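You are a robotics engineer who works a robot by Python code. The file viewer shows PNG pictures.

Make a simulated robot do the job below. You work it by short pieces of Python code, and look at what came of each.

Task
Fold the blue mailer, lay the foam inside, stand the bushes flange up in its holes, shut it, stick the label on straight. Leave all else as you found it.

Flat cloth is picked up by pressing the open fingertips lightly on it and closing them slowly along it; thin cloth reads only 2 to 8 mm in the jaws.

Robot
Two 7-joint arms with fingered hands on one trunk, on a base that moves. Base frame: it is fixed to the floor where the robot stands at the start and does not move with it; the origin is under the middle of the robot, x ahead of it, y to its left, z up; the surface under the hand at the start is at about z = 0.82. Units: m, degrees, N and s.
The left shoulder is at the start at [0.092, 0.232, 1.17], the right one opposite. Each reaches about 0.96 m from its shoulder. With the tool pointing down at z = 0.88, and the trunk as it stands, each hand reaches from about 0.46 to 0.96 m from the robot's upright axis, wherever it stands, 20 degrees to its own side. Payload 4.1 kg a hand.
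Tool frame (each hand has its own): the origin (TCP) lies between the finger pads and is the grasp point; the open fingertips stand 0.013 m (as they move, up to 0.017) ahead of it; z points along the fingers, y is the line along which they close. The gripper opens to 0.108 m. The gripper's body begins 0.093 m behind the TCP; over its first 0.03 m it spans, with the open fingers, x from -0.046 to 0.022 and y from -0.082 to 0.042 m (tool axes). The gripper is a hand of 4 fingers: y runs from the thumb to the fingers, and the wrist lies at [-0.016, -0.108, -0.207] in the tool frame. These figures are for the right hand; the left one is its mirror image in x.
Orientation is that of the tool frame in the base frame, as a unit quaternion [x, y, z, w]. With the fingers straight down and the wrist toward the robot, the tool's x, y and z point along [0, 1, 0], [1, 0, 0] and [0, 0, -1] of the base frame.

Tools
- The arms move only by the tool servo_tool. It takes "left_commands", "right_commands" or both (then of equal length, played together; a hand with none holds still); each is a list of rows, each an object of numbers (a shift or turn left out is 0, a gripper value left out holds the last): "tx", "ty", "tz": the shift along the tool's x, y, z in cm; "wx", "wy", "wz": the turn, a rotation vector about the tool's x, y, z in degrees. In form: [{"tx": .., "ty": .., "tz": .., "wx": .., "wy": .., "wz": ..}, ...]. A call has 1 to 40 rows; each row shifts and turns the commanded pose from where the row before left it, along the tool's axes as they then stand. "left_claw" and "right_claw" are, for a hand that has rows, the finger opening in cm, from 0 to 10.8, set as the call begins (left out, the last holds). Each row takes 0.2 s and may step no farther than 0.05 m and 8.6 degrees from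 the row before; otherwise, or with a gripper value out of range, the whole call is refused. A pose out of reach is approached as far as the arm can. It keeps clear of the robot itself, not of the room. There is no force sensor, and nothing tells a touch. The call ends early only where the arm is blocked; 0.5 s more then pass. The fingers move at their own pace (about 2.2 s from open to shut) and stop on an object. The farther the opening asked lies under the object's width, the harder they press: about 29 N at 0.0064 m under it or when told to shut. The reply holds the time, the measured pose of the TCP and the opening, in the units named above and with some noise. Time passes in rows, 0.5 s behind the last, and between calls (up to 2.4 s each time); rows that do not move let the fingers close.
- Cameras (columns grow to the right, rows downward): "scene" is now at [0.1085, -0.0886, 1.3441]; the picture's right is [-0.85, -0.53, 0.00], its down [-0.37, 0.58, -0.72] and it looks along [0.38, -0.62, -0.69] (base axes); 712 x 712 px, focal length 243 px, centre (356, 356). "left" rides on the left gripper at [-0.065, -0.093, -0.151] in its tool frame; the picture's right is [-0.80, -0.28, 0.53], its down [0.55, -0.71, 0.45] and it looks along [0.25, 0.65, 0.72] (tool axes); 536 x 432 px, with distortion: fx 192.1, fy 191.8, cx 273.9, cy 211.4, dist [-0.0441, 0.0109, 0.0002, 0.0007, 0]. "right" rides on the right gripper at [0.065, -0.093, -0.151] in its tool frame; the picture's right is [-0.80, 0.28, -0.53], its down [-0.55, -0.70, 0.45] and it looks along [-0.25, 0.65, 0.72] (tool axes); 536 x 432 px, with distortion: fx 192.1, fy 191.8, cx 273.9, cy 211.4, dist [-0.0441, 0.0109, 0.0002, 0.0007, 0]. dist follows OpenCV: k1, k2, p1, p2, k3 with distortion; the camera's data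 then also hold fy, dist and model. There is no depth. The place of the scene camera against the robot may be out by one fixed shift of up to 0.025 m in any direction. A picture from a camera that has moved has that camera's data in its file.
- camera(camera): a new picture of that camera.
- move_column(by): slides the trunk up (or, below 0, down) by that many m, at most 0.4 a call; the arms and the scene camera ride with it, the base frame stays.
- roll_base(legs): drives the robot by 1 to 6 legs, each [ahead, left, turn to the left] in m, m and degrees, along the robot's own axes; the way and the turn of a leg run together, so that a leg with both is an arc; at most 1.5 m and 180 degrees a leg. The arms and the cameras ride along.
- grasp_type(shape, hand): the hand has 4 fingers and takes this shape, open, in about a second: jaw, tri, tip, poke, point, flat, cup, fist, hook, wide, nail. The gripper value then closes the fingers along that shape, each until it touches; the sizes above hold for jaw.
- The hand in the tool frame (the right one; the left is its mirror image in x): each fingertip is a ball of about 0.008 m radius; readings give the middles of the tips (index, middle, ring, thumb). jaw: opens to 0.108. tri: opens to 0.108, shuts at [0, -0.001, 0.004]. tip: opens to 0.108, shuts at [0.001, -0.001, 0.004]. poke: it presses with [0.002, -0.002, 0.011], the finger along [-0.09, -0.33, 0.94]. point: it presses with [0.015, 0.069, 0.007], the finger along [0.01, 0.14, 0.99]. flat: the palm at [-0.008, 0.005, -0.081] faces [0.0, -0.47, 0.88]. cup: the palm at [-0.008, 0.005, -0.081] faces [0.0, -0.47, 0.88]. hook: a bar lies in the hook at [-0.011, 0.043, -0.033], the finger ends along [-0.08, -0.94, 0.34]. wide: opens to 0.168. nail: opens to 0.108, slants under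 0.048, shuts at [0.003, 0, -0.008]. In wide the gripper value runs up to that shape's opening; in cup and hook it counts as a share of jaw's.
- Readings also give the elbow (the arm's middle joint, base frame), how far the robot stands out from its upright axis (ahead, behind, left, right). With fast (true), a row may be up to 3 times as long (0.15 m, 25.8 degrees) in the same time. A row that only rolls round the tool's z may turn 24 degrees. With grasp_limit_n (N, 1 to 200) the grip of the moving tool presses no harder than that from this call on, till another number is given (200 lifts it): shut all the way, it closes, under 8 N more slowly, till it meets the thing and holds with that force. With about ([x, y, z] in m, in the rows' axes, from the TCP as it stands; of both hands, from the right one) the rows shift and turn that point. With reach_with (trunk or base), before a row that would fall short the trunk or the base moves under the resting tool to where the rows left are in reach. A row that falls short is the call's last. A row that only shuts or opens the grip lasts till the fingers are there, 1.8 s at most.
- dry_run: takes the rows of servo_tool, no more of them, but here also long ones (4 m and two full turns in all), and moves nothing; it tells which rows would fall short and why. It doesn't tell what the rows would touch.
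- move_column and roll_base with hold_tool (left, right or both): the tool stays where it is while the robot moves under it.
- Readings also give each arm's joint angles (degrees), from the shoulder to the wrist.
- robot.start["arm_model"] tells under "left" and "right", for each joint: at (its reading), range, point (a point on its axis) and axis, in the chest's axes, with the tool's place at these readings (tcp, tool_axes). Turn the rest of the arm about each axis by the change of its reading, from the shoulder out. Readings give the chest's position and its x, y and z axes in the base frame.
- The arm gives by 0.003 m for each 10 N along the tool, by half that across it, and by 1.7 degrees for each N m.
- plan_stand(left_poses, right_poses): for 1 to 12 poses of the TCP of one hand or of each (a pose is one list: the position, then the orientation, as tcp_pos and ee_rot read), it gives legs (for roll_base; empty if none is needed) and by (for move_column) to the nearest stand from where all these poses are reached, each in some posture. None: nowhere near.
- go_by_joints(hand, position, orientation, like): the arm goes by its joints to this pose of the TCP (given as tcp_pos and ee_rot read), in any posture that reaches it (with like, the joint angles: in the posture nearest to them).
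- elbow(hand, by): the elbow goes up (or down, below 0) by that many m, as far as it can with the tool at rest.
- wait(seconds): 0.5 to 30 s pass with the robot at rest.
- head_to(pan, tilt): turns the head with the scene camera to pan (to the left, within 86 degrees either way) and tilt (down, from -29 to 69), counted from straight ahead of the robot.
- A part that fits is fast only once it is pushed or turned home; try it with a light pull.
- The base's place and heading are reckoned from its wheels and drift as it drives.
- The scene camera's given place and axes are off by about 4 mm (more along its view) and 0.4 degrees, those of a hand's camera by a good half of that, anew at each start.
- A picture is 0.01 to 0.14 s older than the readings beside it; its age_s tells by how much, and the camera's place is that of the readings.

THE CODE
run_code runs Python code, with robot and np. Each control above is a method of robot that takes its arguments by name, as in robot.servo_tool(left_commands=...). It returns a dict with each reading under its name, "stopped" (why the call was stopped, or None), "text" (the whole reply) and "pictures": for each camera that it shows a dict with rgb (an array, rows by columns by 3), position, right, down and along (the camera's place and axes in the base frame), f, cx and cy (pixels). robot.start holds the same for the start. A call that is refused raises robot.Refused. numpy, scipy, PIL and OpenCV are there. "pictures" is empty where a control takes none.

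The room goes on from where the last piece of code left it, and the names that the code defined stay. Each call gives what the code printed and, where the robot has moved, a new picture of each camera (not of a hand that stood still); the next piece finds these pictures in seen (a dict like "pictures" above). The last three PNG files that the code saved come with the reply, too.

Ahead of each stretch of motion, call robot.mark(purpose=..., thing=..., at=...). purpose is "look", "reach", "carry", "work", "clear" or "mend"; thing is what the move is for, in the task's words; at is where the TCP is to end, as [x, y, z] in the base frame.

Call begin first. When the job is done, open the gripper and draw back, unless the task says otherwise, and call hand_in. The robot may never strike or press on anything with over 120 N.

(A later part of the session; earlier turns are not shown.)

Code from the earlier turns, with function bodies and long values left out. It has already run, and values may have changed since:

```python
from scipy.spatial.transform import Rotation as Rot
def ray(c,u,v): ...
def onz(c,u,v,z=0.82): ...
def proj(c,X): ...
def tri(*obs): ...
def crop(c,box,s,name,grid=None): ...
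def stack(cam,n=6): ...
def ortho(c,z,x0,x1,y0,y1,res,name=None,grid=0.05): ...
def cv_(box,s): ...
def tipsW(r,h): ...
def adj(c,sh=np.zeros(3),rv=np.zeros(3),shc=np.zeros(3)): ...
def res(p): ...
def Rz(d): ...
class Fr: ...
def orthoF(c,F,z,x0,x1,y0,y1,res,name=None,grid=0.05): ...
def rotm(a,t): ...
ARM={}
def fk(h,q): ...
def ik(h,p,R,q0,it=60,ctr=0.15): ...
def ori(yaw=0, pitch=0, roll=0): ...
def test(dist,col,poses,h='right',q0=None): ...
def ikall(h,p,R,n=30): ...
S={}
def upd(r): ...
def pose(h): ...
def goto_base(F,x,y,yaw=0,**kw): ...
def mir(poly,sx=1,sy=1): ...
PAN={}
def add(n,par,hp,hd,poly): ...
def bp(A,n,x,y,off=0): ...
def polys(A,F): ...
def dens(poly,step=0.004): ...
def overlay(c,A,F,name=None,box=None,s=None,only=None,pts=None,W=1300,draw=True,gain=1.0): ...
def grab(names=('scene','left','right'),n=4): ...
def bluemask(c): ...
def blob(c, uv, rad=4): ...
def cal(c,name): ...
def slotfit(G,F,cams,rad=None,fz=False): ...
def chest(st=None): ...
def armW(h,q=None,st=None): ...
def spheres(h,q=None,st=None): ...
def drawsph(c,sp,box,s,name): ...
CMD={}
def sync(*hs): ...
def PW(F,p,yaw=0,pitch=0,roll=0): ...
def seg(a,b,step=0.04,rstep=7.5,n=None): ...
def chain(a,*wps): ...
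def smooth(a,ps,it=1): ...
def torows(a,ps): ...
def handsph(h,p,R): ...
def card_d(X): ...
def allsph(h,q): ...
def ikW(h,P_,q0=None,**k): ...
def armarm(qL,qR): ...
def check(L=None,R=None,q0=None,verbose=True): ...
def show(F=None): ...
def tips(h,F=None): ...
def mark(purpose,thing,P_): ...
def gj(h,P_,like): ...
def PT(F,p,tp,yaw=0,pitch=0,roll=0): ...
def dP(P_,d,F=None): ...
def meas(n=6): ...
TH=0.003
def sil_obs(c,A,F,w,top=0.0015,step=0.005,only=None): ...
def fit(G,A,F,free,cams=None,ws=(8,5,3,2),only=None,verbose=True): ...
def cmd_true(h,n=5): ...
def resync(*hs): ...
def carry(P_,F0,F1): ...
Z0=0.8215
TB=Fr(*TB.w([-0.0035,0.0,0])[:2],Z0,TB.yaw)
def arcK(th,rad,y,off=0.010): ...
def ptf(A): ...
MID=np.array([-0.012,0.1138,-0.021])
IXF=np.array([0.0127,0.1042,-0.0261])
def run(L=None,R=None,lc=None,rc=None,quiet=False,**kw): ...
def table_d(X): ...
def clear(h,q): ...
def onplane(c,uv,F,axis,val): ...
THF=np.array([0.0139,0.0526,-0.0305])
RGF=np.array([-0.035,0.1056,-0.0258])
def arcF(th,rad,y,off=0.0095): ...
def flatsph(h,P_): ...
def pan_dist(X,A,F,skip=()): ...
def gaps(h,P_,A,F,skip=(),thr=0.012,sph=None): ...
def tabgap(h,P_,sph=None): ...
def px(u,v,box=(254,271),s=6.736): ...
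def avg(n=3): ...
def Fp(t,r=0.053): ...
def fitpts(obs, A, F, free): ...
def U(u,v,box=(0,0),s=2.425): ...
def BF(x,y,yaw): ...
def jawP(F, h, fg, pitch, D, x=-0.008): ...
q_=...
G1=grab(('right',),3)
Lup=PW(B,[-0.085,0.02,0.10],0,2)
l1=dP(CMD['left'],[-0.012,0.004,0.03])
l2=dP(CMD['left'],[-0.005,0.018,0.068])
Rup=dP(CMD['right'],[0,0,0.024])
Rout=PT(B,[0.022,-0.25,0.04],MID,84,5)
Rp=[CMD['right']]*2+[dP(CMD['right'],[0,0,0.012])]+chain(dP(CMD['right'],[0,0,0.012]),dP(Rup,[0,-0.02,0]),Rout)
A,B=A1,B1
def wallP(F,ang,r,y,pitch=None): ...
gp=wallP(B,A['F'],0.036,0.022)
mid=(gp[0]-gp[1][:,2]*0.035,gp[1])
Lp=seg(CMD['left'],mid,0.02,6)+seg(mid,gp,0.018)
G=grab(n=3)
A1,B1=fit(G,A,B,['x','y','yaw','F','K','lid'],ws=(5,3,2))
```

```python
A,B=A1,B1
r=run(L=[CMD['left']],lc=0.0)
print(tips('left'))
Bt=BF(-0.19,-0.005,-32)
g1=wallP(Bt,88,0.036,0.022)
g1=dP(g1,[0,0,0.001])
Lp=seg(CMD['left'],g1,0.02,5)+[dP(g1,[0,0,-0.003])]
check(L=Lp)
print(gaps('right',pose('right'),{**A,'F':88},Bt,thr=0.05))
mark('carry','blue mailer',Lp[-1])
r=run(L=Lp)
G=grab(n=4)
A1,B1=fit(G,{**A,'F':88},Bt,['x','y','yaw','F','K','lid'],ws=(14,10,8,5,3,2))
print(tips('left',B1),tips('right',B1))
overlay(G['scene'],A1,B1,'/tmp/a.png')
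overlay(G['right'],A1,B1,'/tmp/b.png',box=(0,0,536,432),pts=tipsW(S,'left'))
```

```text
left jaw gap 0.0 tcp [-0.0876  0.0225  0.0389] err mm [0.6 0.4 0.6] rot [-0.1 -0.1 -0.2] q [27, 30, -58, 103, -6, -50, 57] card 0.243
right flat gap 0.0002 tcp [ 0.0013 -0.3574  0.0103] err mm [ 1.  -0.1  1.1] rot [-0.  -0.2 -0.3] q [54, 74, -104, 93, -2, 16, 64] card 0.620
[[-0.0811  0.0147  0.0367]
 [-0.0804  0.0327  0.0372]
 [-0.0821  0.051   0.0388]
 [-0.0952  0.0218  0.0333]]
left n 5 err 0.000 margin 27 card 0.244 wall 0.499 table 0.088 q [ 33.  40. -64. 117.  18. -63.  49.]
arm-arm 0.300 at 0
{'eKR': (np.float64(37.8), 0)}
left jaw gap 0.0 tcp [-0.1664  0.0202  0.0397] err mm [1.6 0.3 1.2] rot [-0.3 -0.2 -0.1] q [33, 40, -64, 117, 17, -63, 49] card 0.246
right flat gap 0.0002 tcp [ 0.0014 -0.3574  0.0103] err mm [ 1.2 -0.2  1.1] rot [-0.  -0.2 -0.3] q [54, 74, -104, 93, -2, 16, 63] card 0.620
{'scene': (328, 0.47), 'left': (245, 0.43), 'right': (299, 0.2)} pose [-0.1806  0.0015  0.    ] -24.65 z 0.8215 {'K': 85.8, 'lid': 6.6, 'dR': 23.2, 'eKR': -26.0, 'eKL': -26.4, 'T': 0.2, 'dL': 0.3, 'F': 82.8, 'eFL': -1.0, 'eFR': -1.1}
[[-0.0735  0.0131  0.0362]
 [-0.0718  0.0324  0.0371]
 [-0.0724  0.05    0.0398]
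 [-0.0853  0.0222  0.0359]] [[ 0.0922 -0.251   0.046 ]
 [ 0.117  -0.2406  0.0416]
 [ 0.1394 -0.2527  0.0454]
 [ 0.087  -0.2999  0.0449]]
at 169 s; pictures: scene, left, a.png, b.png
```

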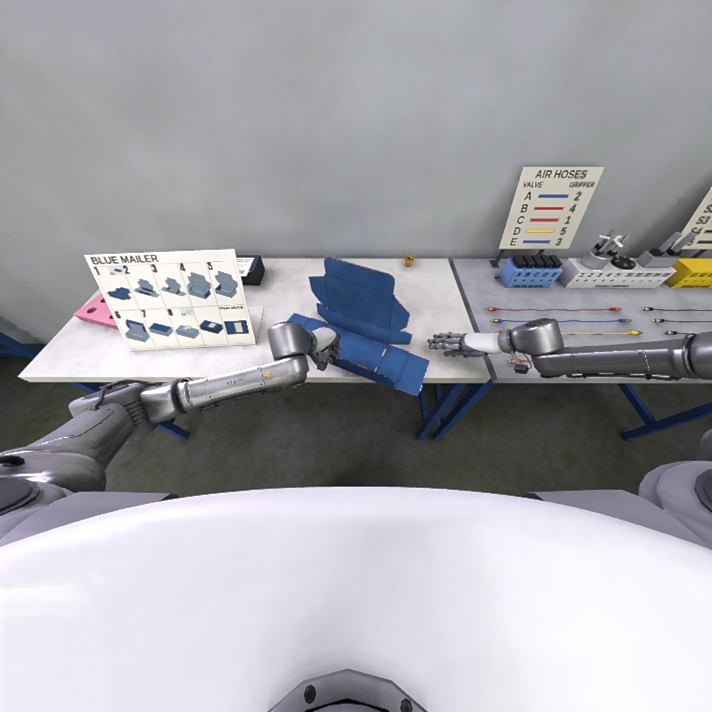

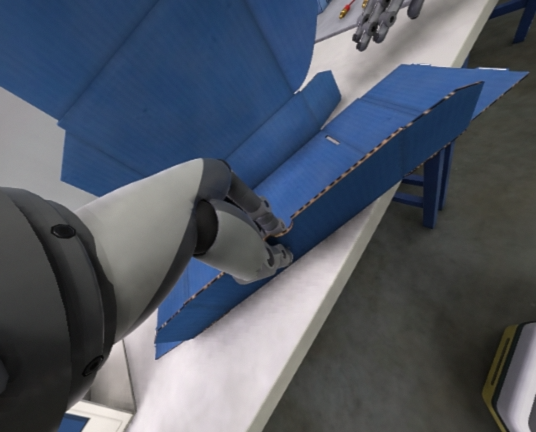

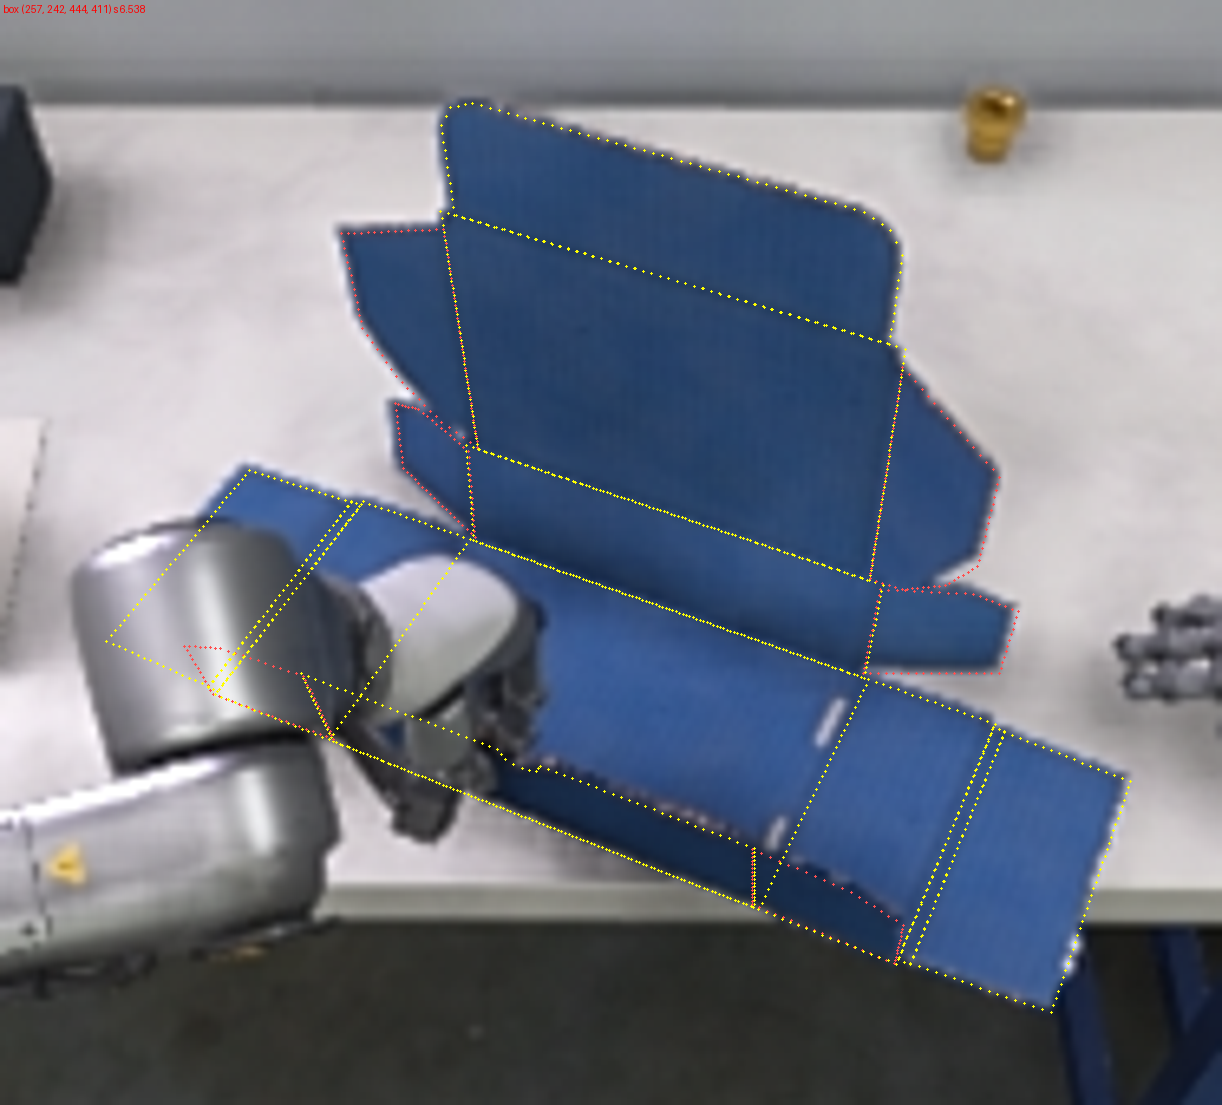

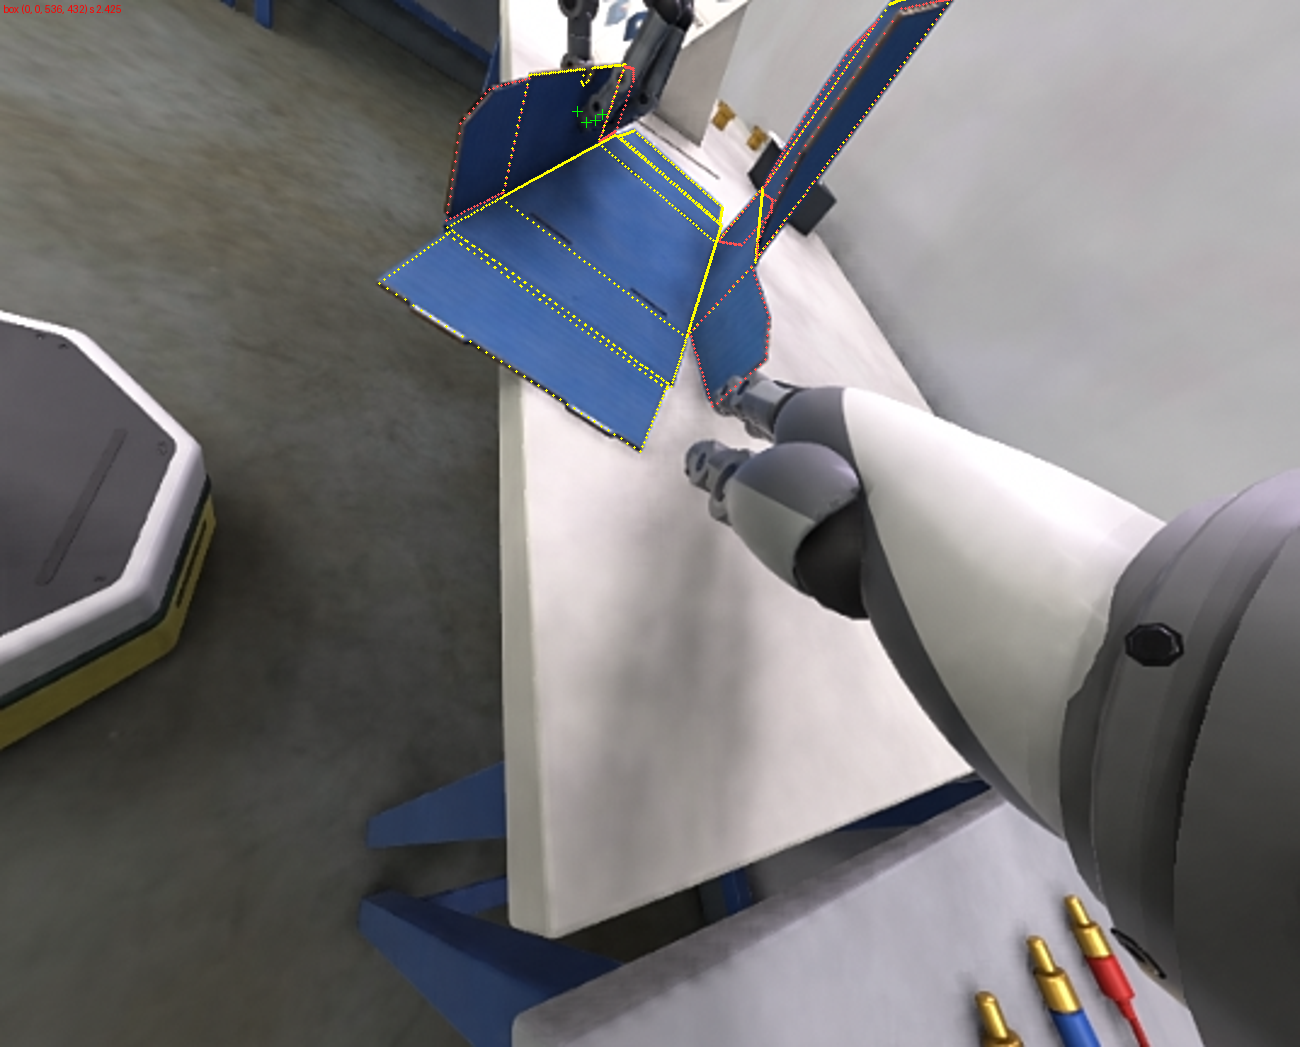

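```python
A,B=A1,B1
def flatarr(h):
    sx=1 if h=='right' else -1;o=[]
    for t,xk in((IXF,0.008),(MID,-0.012),(RGF,-0.032)):
        k=np.array([xk,0.040,-0.068])
        for u in np.linspace(0,1,21): o.append([*(t+(k-t)*u),0.008+0.003*u])
    for u in np.linspace(0,1,17): o.append([*(THF+(np.array([0.006,-0.03,-0.075])-THF)*u),0.009+0.011*u])
    for x in(-0.03,-0.012,0.003):
        for u in np.linspace(0,1,6): o.append([x,0.03-0.07*u,-0.078-0.045*u,0.018+0.004*u])
    o=np.array(o);o[:,0]*=sx;return o
def polyd(q,poly):
    a=poly[:,:2];b=np.roll(a,-1,0);d=b-a;w=q[:,None,:2]-a[None];t=np.clip((w*d).sum(2)/(d*d).sum(1),0,1)
    dist=np.linalg.norm(w-t[...,None]*d,axis=2).min(1)
    cr=((a[None,:,1]>q[:,None,1])!=(b[None,:,1]>q[:,None,1]))&(q[:,None,0]<a[None,:,0]+(q[:,None,1]-a[None,:,1])*d[None,:,0]/(d[None,:,1]+1e-12))
    return np.where(cr.sum(1)%2==1,0,dist)
def pgap(arr,P_,A,F,n,T=None):
    X=F.l(P_[0]+arr[:,:3]@P_[1].T);R_,t=(T or ptf(A))[n];q=(X-t)@R_
    d=np.hypot(q[:,2]-TH/2,polyd(q,PAN[n]['poly']))-TH/2-arr[:,3];i=int(d.argmin());return d[i],i,q[i]
def allgaps(arr,P_,A,F,thr=0.008,skip=()):
    T=ptf(A);o={}
    for n in PAN:
        if n in skip: continue
        d,i,_=pgap(arr,P_,A,F,n,T)
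        if d<thr: o[n]=(round(float(d)*1000,1),i)
    return o
def simflap(arr,start,path,A,F,ns,keep=0.52,show_=True):
    A=dict(A);rest={n:A[n] for n in ns};mx=dict(rest);a0=start
    for k,p in enumerate(path):
        for s in seg(a0,p,0.004):
            for n in ns:
                g=lambda a:pgap(arr,s,{**A,n:a},F,n)[0]
                a=A[n]
                if g(a)<0:
                    dr=1 if g(a+1)>g(a-1) else -1
                    while g(a)<0 and abs(a)<175: a+=dr
                else:
                    while abs(a-rest[n])>1 and g(a+np.sign(rest[n]-a))>=0: a+=np.sign(rest[n]-a)
                A[n]=a;mx[n]=max(mx[n],a);rest[n]=max(rest[n],keep*mx[n]) if mx[n]>0 else rest[n]
        a0=p
        if show_:
            print(k,F.l(p[0]+p[1]@arr[21,:3]).round(3),{n:(int(A[n]),*[(i,round(abs(q[1])-0.1162,3),round(abs(q[0])-0.0763,3)) for d,i,q in [pgap(arr,p,A,F,n)] if d<0.002]) for n in ns},allgaps(arr,p,A,F,skip=ns))
    return A
FR_=flatarr('right');FL_=flatarr('left')
Bt=BF(-0.200,0.005,-26)
def mp(F,x,y,z=0.028,yaw=88,pit=4): return PT(F,[x,y,z],MID,yaw,pit)
def earK(F): return [mp(F,0.155,-0.195,0.033,85),mp(F,0.155,-0.160,0.028,85),mp(F,0.115,-0.163,yaw=85),mp(F,0.078,-0.158,yaw=86),mp(F,0.048,-0.144),mp(F,0.024,-0.122),mp(F,0.011,-0.092),mp(F,0.010,-0.068),mp(F,0.013,-0.046)]
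def earF(F): return [mp(F,0.004,-0.088),mp(F,-0.004,-0.133),mp(F,-0.022,-0.176,yaw=90),mp(F,-0.058,-0.205,yaw=92),mp(F,-0.10,-0.207,yaw=94),mp(F,-0.124,-0.188,yaw=95),mp(F,-0.120,-0.162,yaw=95),mp(F,-0.08,-0.160,yaw=95),mp(F,-0.05,-0.146,yaw=94),mp(F,-0.025,-0.123,yaw=93),mp(F,-0.010,-0.092,yaw=92),mp(F,-0.008,-0.068,yaw=92),mp(F,-0.010,-0.046,yaw=92)]
Ax={**A,'F':88}
A_=simflap(FR_,CMD['right'],earK(Bt)+earF(Bt),Ax,Bt,['eKR','eFR'])
check(R=earK(Bt)+earF(Bt))
```

```text
0 [ 0.155 -0.195  0.033] {'eKR': (-26,), 'eFR': (-1,)} {}
1 [ 0.155 -0.16   0.028] {'eKR': (-26,), 'eFR': (-1,)} {}
2 [ 0.115 -0.163  0.028] {'eKR': (0, (6, np.float64(0.075), np.float64(0.043))), 'eFR': (-1,)} {}
3 [ 0.078 -0.158  0.028] {'eKR': (37, (0, np.float64(0.055), np.float64(0.029))), 'eFR': (-1,)} {}
4 [ 0.048 -0.144  0.028] {'eKR': (64, (0, np.float64(0.066), np.float64(0.027))), 'eFR': (-1,)} {}
5 [ 0.024 -0.122  0.028] {'eKR': (93, (21, np.float64(0.053), np.float64(0.023))), 'eFR': (-1,)} {}
6 [ 0.011 -0.092  0.028] {'eKR': (120, (42, np.float64(0.046), np.float64(0.027))), 'eFR': (-1,)} {}
7 [ 0.01  -0.068  0.028] {'eKR': (139, (42, np.float64(0.059), np.float64(0.027))), 'eFR': (-1,)} {}
8 [ 0.013 -0.046  0.028] {'eKR': (152, (42, np.float64(0.074), np.float64(0.028))), 'eFR': (-1,)} {}
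9 [ 0.004 -0.088  0.028] {'eKR': (120, (42, np.float64(0.054), np.float64(0.027))), 'eFR': (-1,)} {}
10 [-0.004 -0.133  0.028] {'eKR': (79, (21, np.float64(0.084), np.float64(0.021))), 'eFR': (-1,)} {}
11 [-0.022 -0.176  0.028] {'eKR': (79,), 'eFR': (-1,)} {}
12 [-0.058 -0.205  0.028] {'eKR': (79,), 'eFR': (-1,)} {}
13 [-0.1   -0.207  0.028] {'eKR': (79,), 'eFR': (-1,)} {}
14 [-0.124 -0.188  0.028] {'eKR': (79,), 'eFR': (-1,)} {}
15 [-0.12  -0.162  0.028] {'eKR': (79,), 'eFR': (-1,)} {}
16 [-0.08  -0.16   0.028] {'eKR': (79,), 'eFR': (32, (42, np.float64(0.054), np.float64(0.03)))} {}
17 [-0.05  -0.146  0.028] {'eKR': (79,), 'eFR': (62, (42, np.float64(0.062), np.float64(0.029)))} {}
18 [-0.025 -0.123  0.028] {'eKR': (83, (42, np.float64(0.081), np.float64(0.025))), 'eFR': (92, (21, np.float64(0.052), np.float64(0.025)))} {}
19 [-0.01  -0.092  0.028] {'eKR': (112, (42, np.float64(0.066), np.float64(0.026))), 'eFR': (119, (0, np.float64(0.044), np.float64(0.029)))} {}
20 [-0.008 -0.068  0.028] {'eKR': (129, (42, np.float64(0.074), np.float64(0.026))), 'eFR': (139, (0, np.float64(0.057), np.float64(0.029)))} {}
21 [-0.01  -0.046  0.028] {'eKR': (130, (46, np.float64(0.082), np.float64(0.033))), 'eFR': (151, (0, np.float64(0.073), np.float64(0.029)))} {}
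right n 22 err 0.000 margin 18 card 0.400 wall 0.503 table 0.052 q [  62.   55. -110.  109.    4.  -13.   64.]
arm-arm 0.089 at 21
at 169 s; pictures: none, as the robot has not moved
```

```python
def rotabout(P_,pt,axis,deg):
    R_=Rot.from_rotvec(np.radians(deg)*np.asarray(axis,float)).as_matrix();return pt+R_@(P_[0]-pt),R_@P_[1]
g=rotabout(CMD['left'],CMD['left'][0],B.R[:,1],5);g=dP(g,[-0.018,0.002,0.001],TB)
Lp=seg(CMD['left'],g,0.012)+[dP(g,[0,0,-0.004])]
Rp=seg(CMD['right'],earK(Bt)[0],n=3)
mark('reach','blue mailer ear',Rp[-1])
r=run(L=Lp,R=Rp)
G=grab(n=4)
A,B=fit(G,{**A,'F':87},Bt,['x','y','yaw','F','K','lid','eKR','eFR'],ws=(8,5,3,2))
print(tips('left'),tips('right'))
```

```text
left jaw gap 0.0 tcp [-0.0959  0.0164  0.0388] err mm [1.4 0.2 3.3] rot [-0.4 -0.1  0.2] q [35, 41, -66, 119, 23, -66, 50] card 0.251
right flat gap 0.0002 tcp [ 0.1072 -0.3128  0.0066] err mm [0.3 0.8 2.5] rot [ 0.1 -0.4 -0.3] q [59, 69, -107, 91, -2, 13, 68] card 0.584
{'scene': (326, 0.51), 'left': (231, 0.47), 'right': (249, 0.52)} pose [-0.1989  0.0043  0.    ] -24.39 z 0.8215 {'K': 84.1, 'lid': 8.6, 'dR': 23.2, 'eKR': -25.9, 'eKL': -26.4, 'T': 0.2, 'dL': 0.3, 'F': 83.6, 'eFL': -1.0, 'eFR': -1.3}
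[[-0.0734  0.0127  0.0349]
 [-0.0723  0.0313  0.0352]
 [-0.0722  0.0478  0.0397]
 [-0.0851  0.0219  0.0356]] [[ 0.1225 -0.2062  0.0403]
 [ 0.1477 -0.1966  0.0357]
 [ 0.1697 -0.2092  0.0398]
 [ 0.1161 -0.255   0.0401]]
at 170 s; pictures: scene, right, left
```

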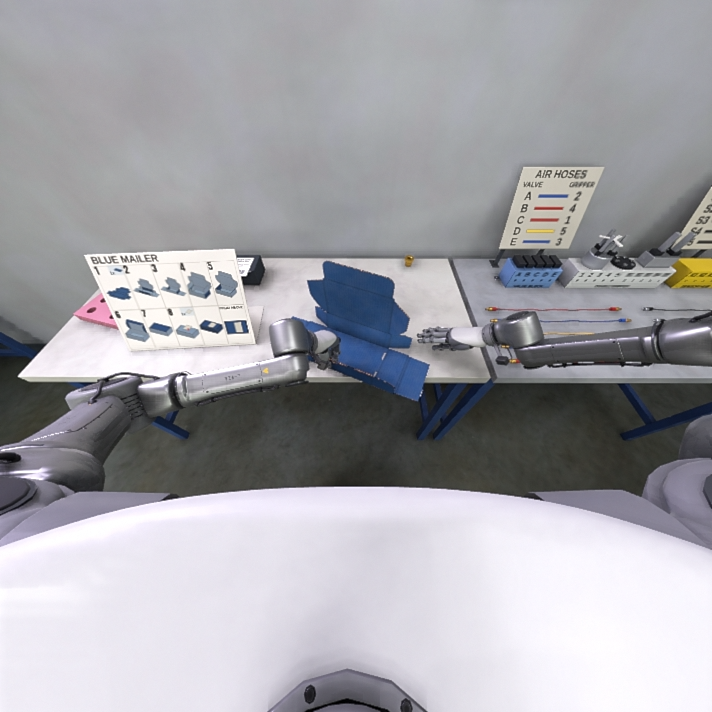

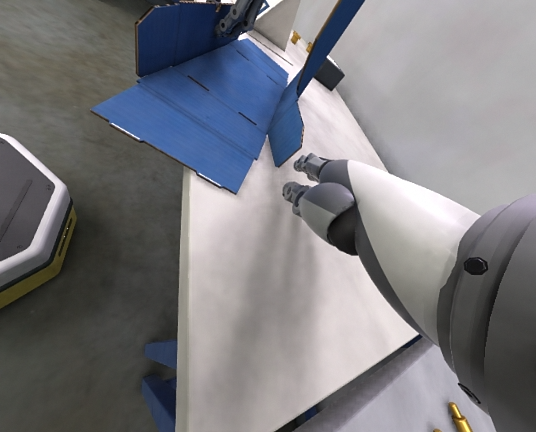

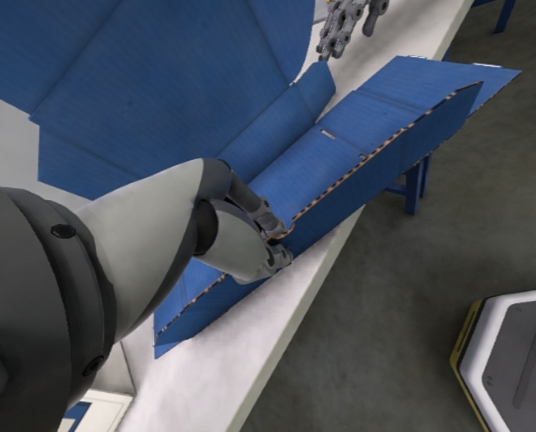

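```python
print('cmd off',(B.R.T@(cmd_true('right')-CMD['right'][0])*1000).round(1),(B.R.T@(cmd_true('left')-CMD['left'][0])*1000).round(1))
Rp=earK(B)[1:]
mark('work','blue mailer ear',Rp[-1])
r=run(R=Rp)
G=grab(n=4)
A1,B1=fit(G,{**A,'eKR':150},B,['x','y','yaw','F','K','lid','eFR'],ws=(10,8,5,3,2))
print(tips('left',B1),tips('right',B1))
overlay(G['left'],A1,B1,'/tmp/a.png',box=(150,0,536,300),pts=tipsW(S,'right'),gain=1.3)
overlay(G['right'],A1,B1,'/tmp/b.png',box=(0,0,536,432))
```

```text
cmd off [0.4 0.2 1. ] [ 1.3 -0.2 -0.9]
left jaw gap 0.0 tcp [-0.0784  0.0215  0.0387] err mm [ 1.  -0.1  3.2] rot [-0.4 -0.2  0.1] q [35, 41, -66, 119, 23, -67, 50] card 0.250
right flat gap 0.1038 tcp [-0.0035 -0.1568 -0.0007] err mm [-0.6  0.7  0.2] rot [ 0.  -0.5 -0.2] q [64, 55, -111, 106, -1, -12, 71] card 0.402
{'scene': (320, 0.46), 'left': (181, 0.46), 'right': (238, 0.23)} pose [-0.1999  0.003   0.    ] -24.78 z 0.8215 {'K': 84.5, 'lid': 9.3, 'dR': 23.2, 'eKR': 150.0, 'eKL': -26.4, 'T': 0.2, 'dL': 0.3, 'F': 84.8, 'eFL': -1.0, 'eFR': -0.9}
[[-0.0735  0.0135  0.0348]
 [-0.0723  0.0306  0.0348]
 [-0.0726  0.0486  0.0395]
 [-0.0852  0.0226  0.0355]] [[-0.0126 -0.0541  0.0327]
 [ 0.0123 -0.0419  0.0285]
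 [ 0.0355 -0.0527  0.0348]
 [-0.0142 -0.1028  0.0329]]
at 172 s; pictures: scene, right, a.png, b.png
```

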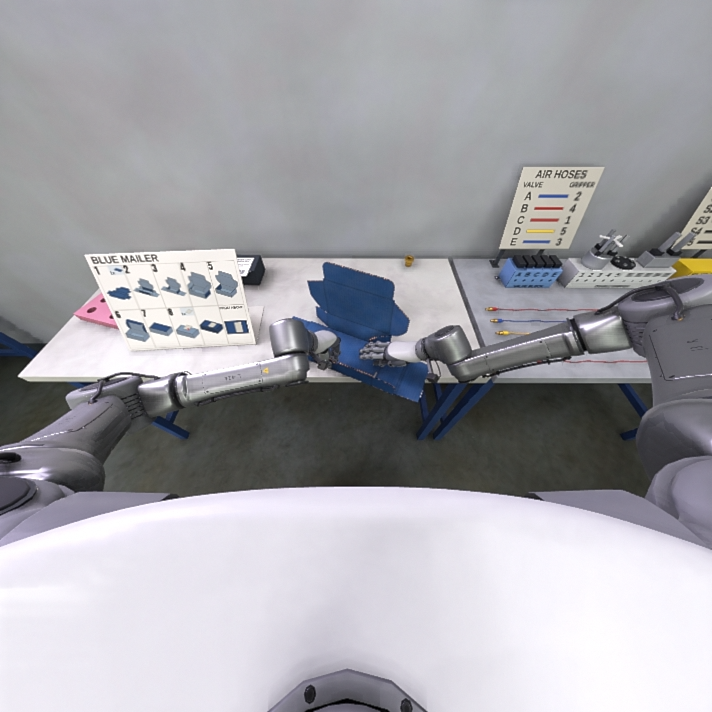

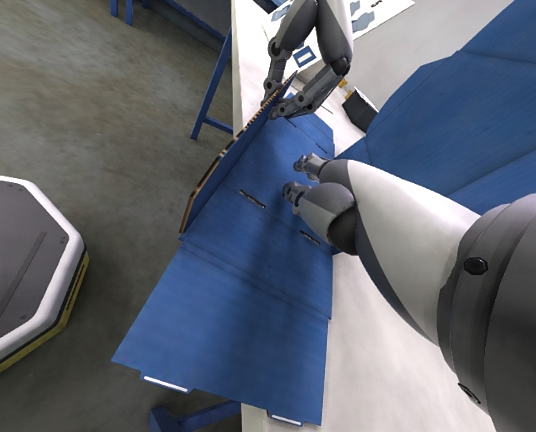

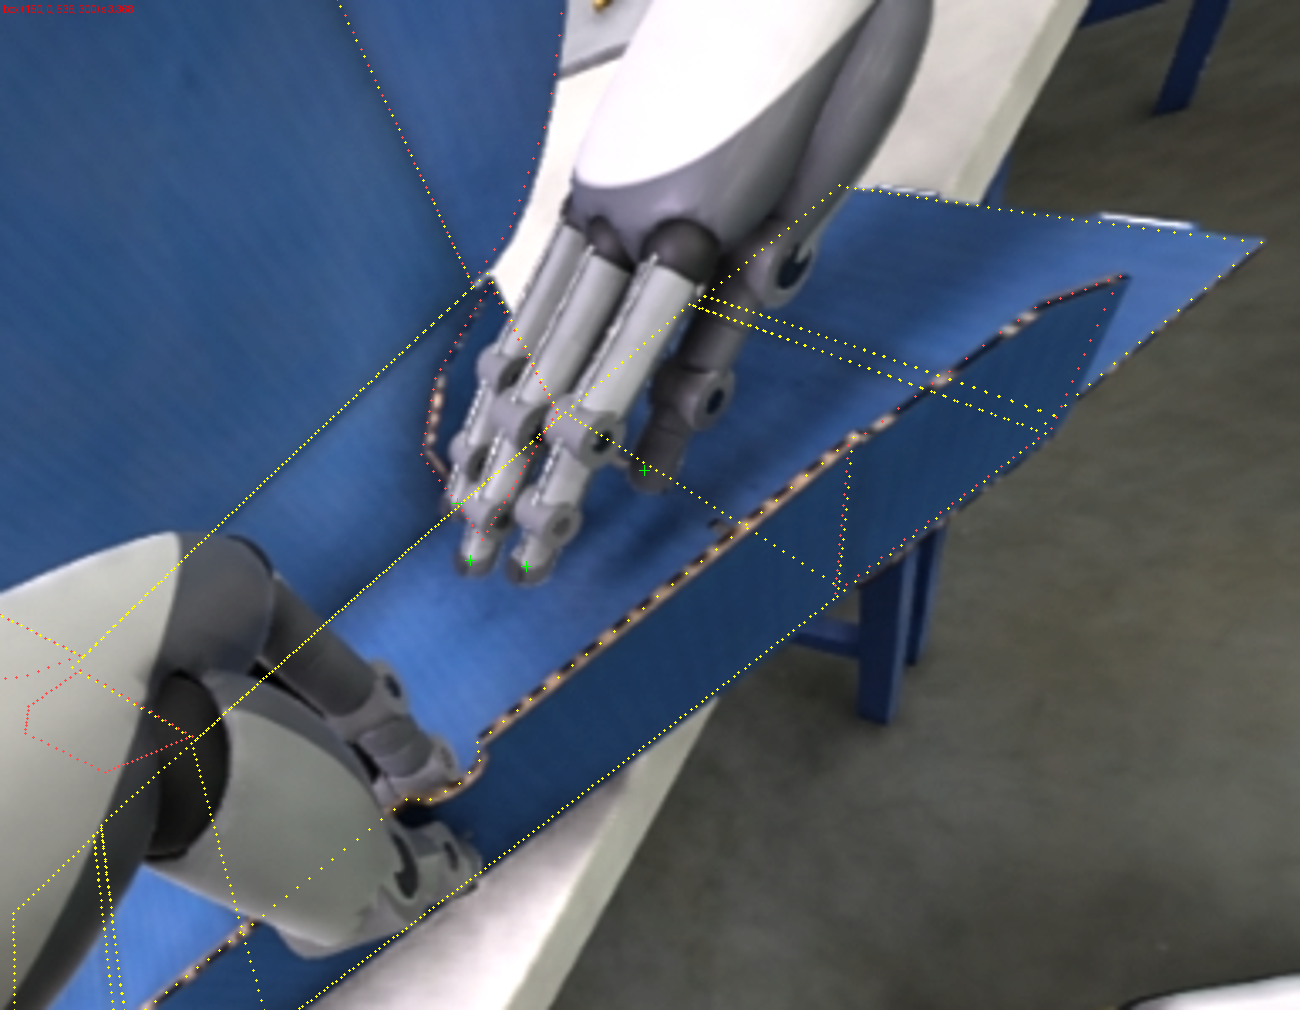

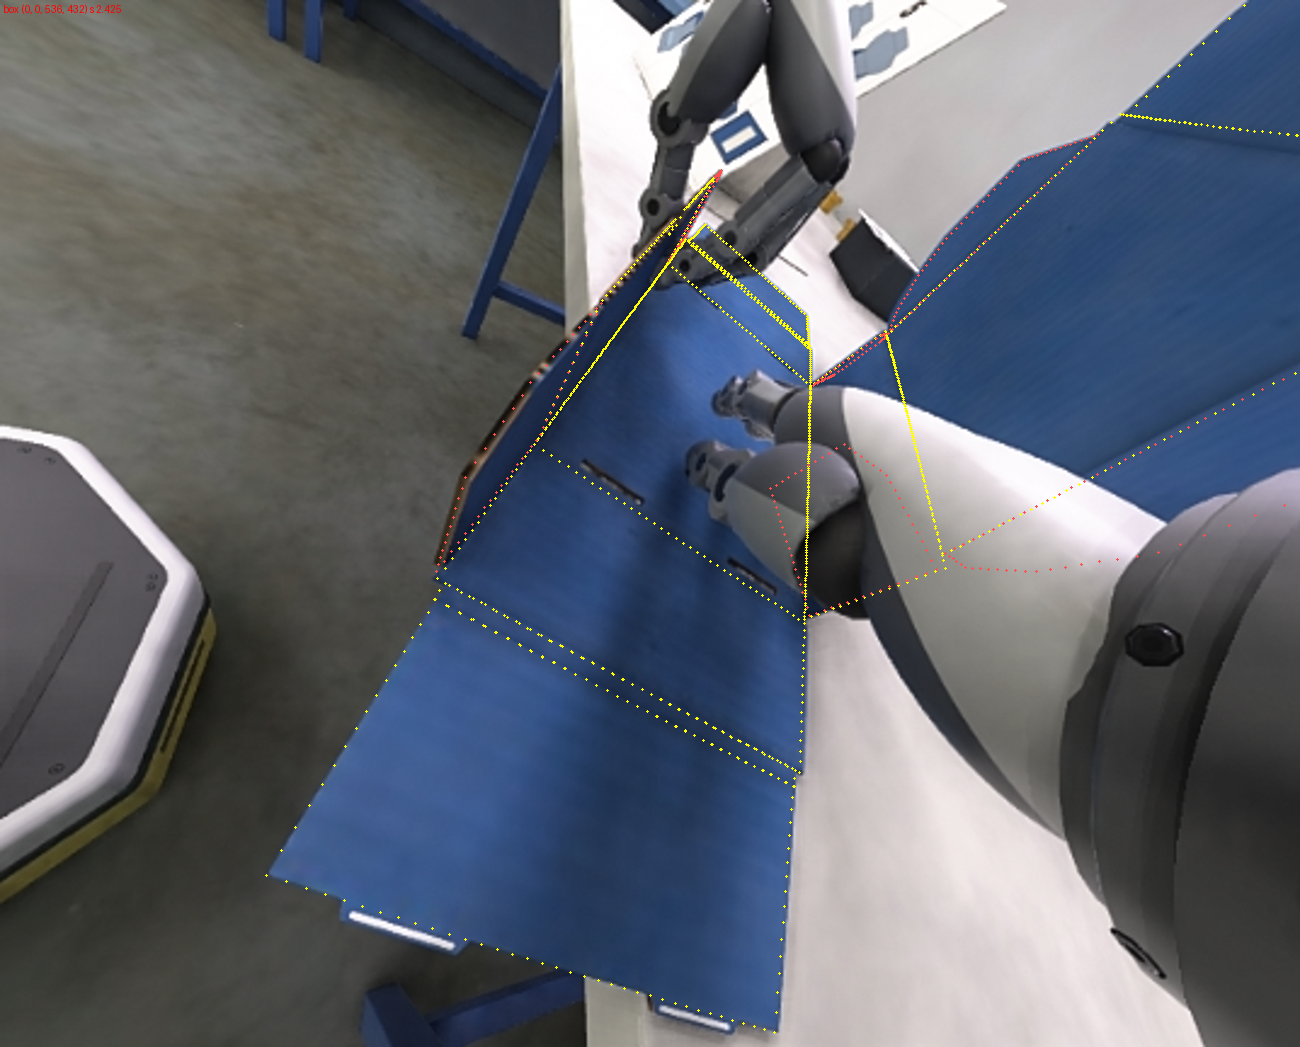

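```python
A,B=A1,B1
Rp=earF(B)[:7]
mark('reach','blue mailer ear',Rp[-1])
r=run(R=Rp)
G=grab(n=4)
A1,B1=fit(G,{**A,'eKR':82},B,['x','y','yaw','F','K','lid','eFR'],ws=(5,3,2))
overlay(G['left'],A1,B1,'/tmp/a.png',box=(200,0,536,250),pts=tipsW(S,'right'),gain=1.3)
overlay(G['scene'],A1,B1,'/tmp/b.png')
```

```text
left jaw gap 0.0 tcp [-0.0779  0.0225  0.0387] err mm [ 1.2 -0.2  3.2] rot [-0.3 -0.   0.2] q [35, 41, -66, 119, 23, -67, 50] card 0.250
right flat gap 0.1038 tcp [-0.12   -0.2739 -0.0038] err mm [ 2.2  0.8 -2.9] rot [ 0.1 -0.3 -0.2] q [50, 69, -112, 123, -19, -15, 68] card 0.507
{'scene': (342, 0.44), 'left': (179, 0.53), 'right': (218, 0.37)} pose [-0.1995  0.0042  0.    ] -24.74 z 0.8215 {'K': 84.3, 'lid': 7.0, 'dR': 23.2, 'eKR': 82.0, 'eKL': -26.4, 'T': 0.2, 'dL': 0.3, 'F': 84.7, 'eFL': -1.0, 'eFR': -1.2}
at 174 s; pictures: scene, right, a.png, b.png
```

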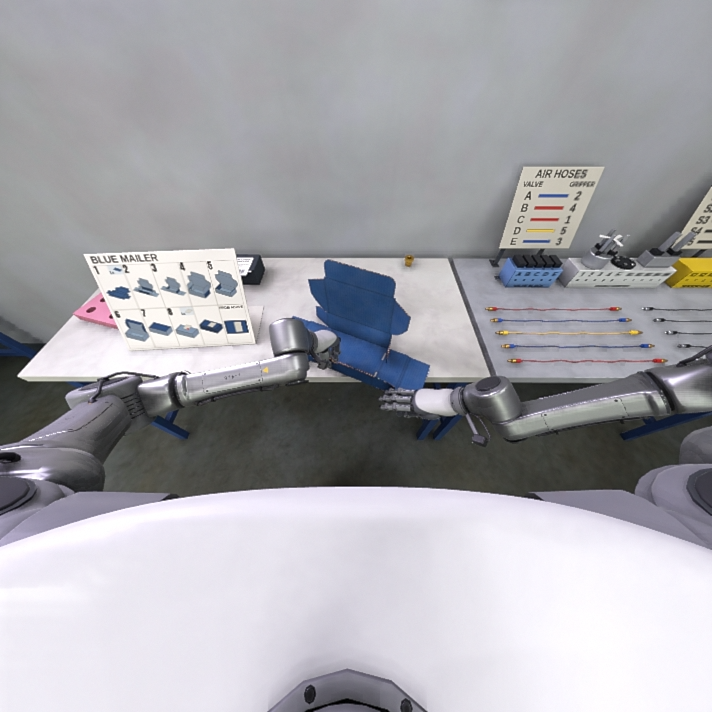

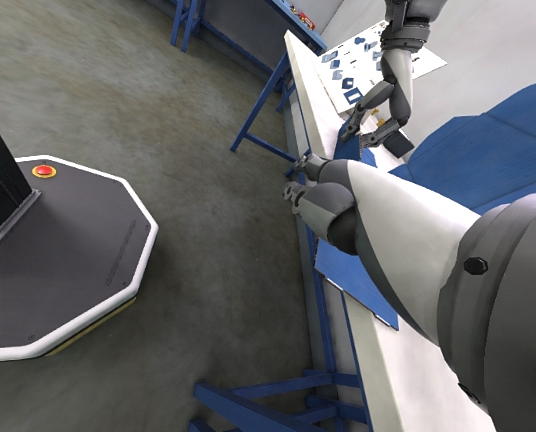

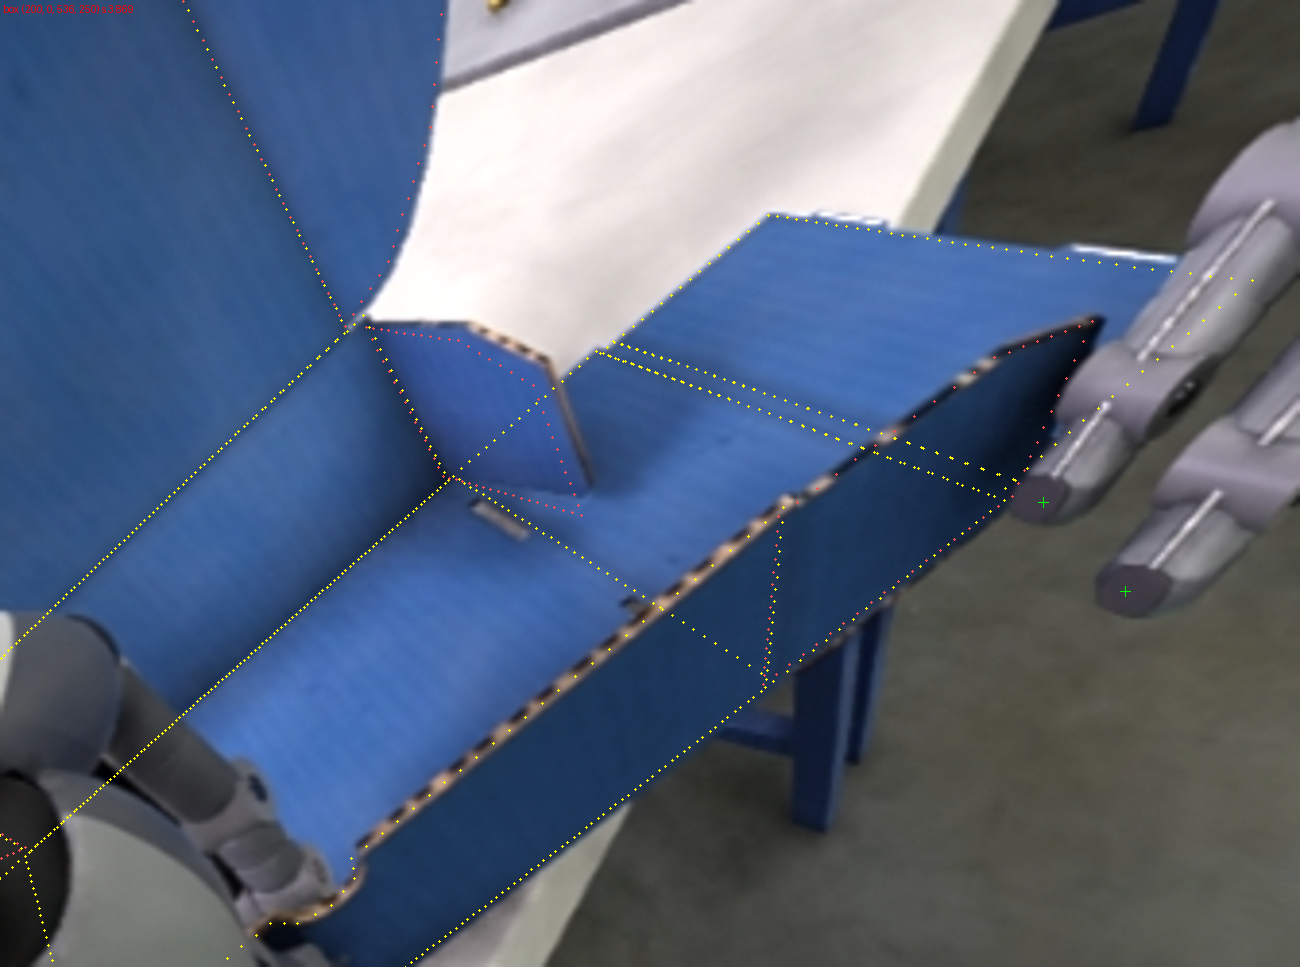

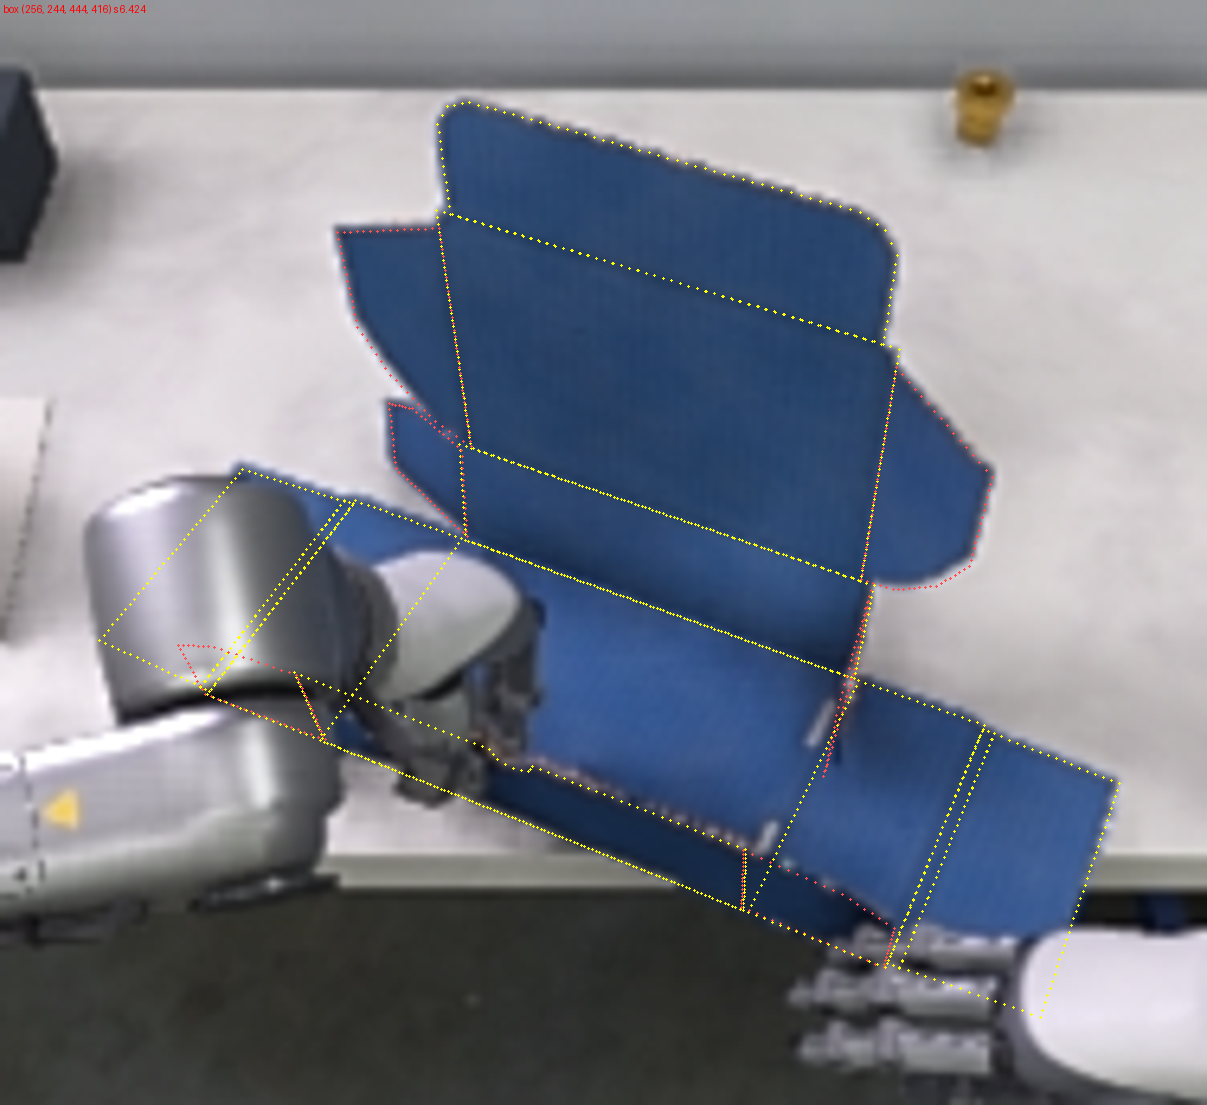

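```python
A,B=A1,B1
c=G['left'];bx=(200,0);s_=3.869
A=fitpts([(c,'eKR',0.1268,-0.1889,0,*U(547,362,bx,s_)),(c,'eKR',0.0793,-0.1889,0,*U(592,490,bx,s_)),(c,'eKR',0.1394,-0.1636,0,*U(470,324,bx,s_))],A,B,['eKR'])
Rp=earF(B)[7:-1]+[mp(B,-0.021,-0.044,yaw=92),mp(B,0.003,-0.042,yaw=90),mp(B,0.025,-0.042,yaw=88)]
A_=simflap(FR_,CMD['right'],Rp,A,B,['eKR','eFR'])
check(R=Rp)
mark('work','blue mailer ear',Rp[-1])
r=run(R=Rp)
G=grab(n=4)
A1,B1=fit(G,{**A,'eKR':160,'eFR':130},B,['x','y','yaw','F','K','lid','dR'],ws=(8,5,3,2))
overlay(G['left'],A1,B1,'/tmp/a.png',box=(200,0,536,250),pts=tipsW(S,'right'),gain=1.3)
```

```text
{'eKR': 75.6} [1.6 0.6 1.8 1.8 0.2 0.9]
0 [-0.08  -0.16   0.028] {'eKR': (75,), 'eFR': (34, (42, np.float64(0.054), np.float64(0.029)))} {}
1 [-0.05  -0.146  0.028] {'eKR': (75,), 'eFR': (63, (42, np.float64(0.063), np.float64(0.026)))} {}
2 [-0.025 -0.123  0.028] {'eKR': (75, (43, np.float64(0.082), np.float64(0.025))), 'eFR': (93, (21, np.float64(0.053), np.float64(0.022)))} {}
3 [-0.01  -0.092  0.028] {'eKR': (53, (59, np.float64(0.081), np.float64(0.056))), 'eFR': (118, (0, np.float64(0.045), np.float64(0.027)))} {}
4 [-0.008 -0.068  0.028] {'eKR': (61, (62, np.float64(0.073), np.float64(0.062))), 'eFR': (138, (0, np.float64(0.059), np.float64(0.027)))} {}
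5 [-0.021 -0.044  0.028] {'eKR': (74,), 'eFR': (159, (0, np.float64(0.069), np.float64(0.028)))} {}
6 [ 0.003 -0.042  0.028] {'eKR': (65, (80, np.float64(0.063), np.float64(0.072))), 'eFR': (138, (3, np.float64(0.079), np.float64(0.031)))} {}
7 [ 0.025 -0.042  0.028] {'eKR': (49, (81, np.float64(0.053), np.float64(0.081))), 'eFR': (107, (63, np.float64(0.076), np.float64(0.025)))} {}
right n 8 err 0.000 margin 25 card 0.397 wall 0.561 table 0.052 q [  64.   55. -111.  104.    1.  -10.   71.]
arm-arm 0.081 at 5
left jaw gap 0.0 tcp [-0.0776  0.0215  0.0387] err mm [ 1.4 -0.1  3.2] rot [-0.4 -0.2  0.1] q [35, 41, -66, 119, 23, -67, 50] card 0.250
right flat gap 0.0002 tcp [ 0.0106 -0.1537 -0.0007] err mm [ 1.5 -0.1  0.2] rot [-0.  -0.3  0.1] q [64, 55, -112, 104, -1, -10, 72] card 0.403
{'scene': (307, 0.49), 'left': (185, 0.48), 'right': (256, 0.41)} pose [-0.1981  0.0038  0.    ] -23.9 z 0.8215 {'K': 80.2, 'lid': 9.0, 'dR': 29.4, 'eKR': 160.0, 'eKL': -26.4, 'T': 0.2, 'dL': 0.3, 'F': 83.7, 'eFL': -1.0, 'eFR': 130.0}
at 176 s; pictures: scene, right, a.png
```

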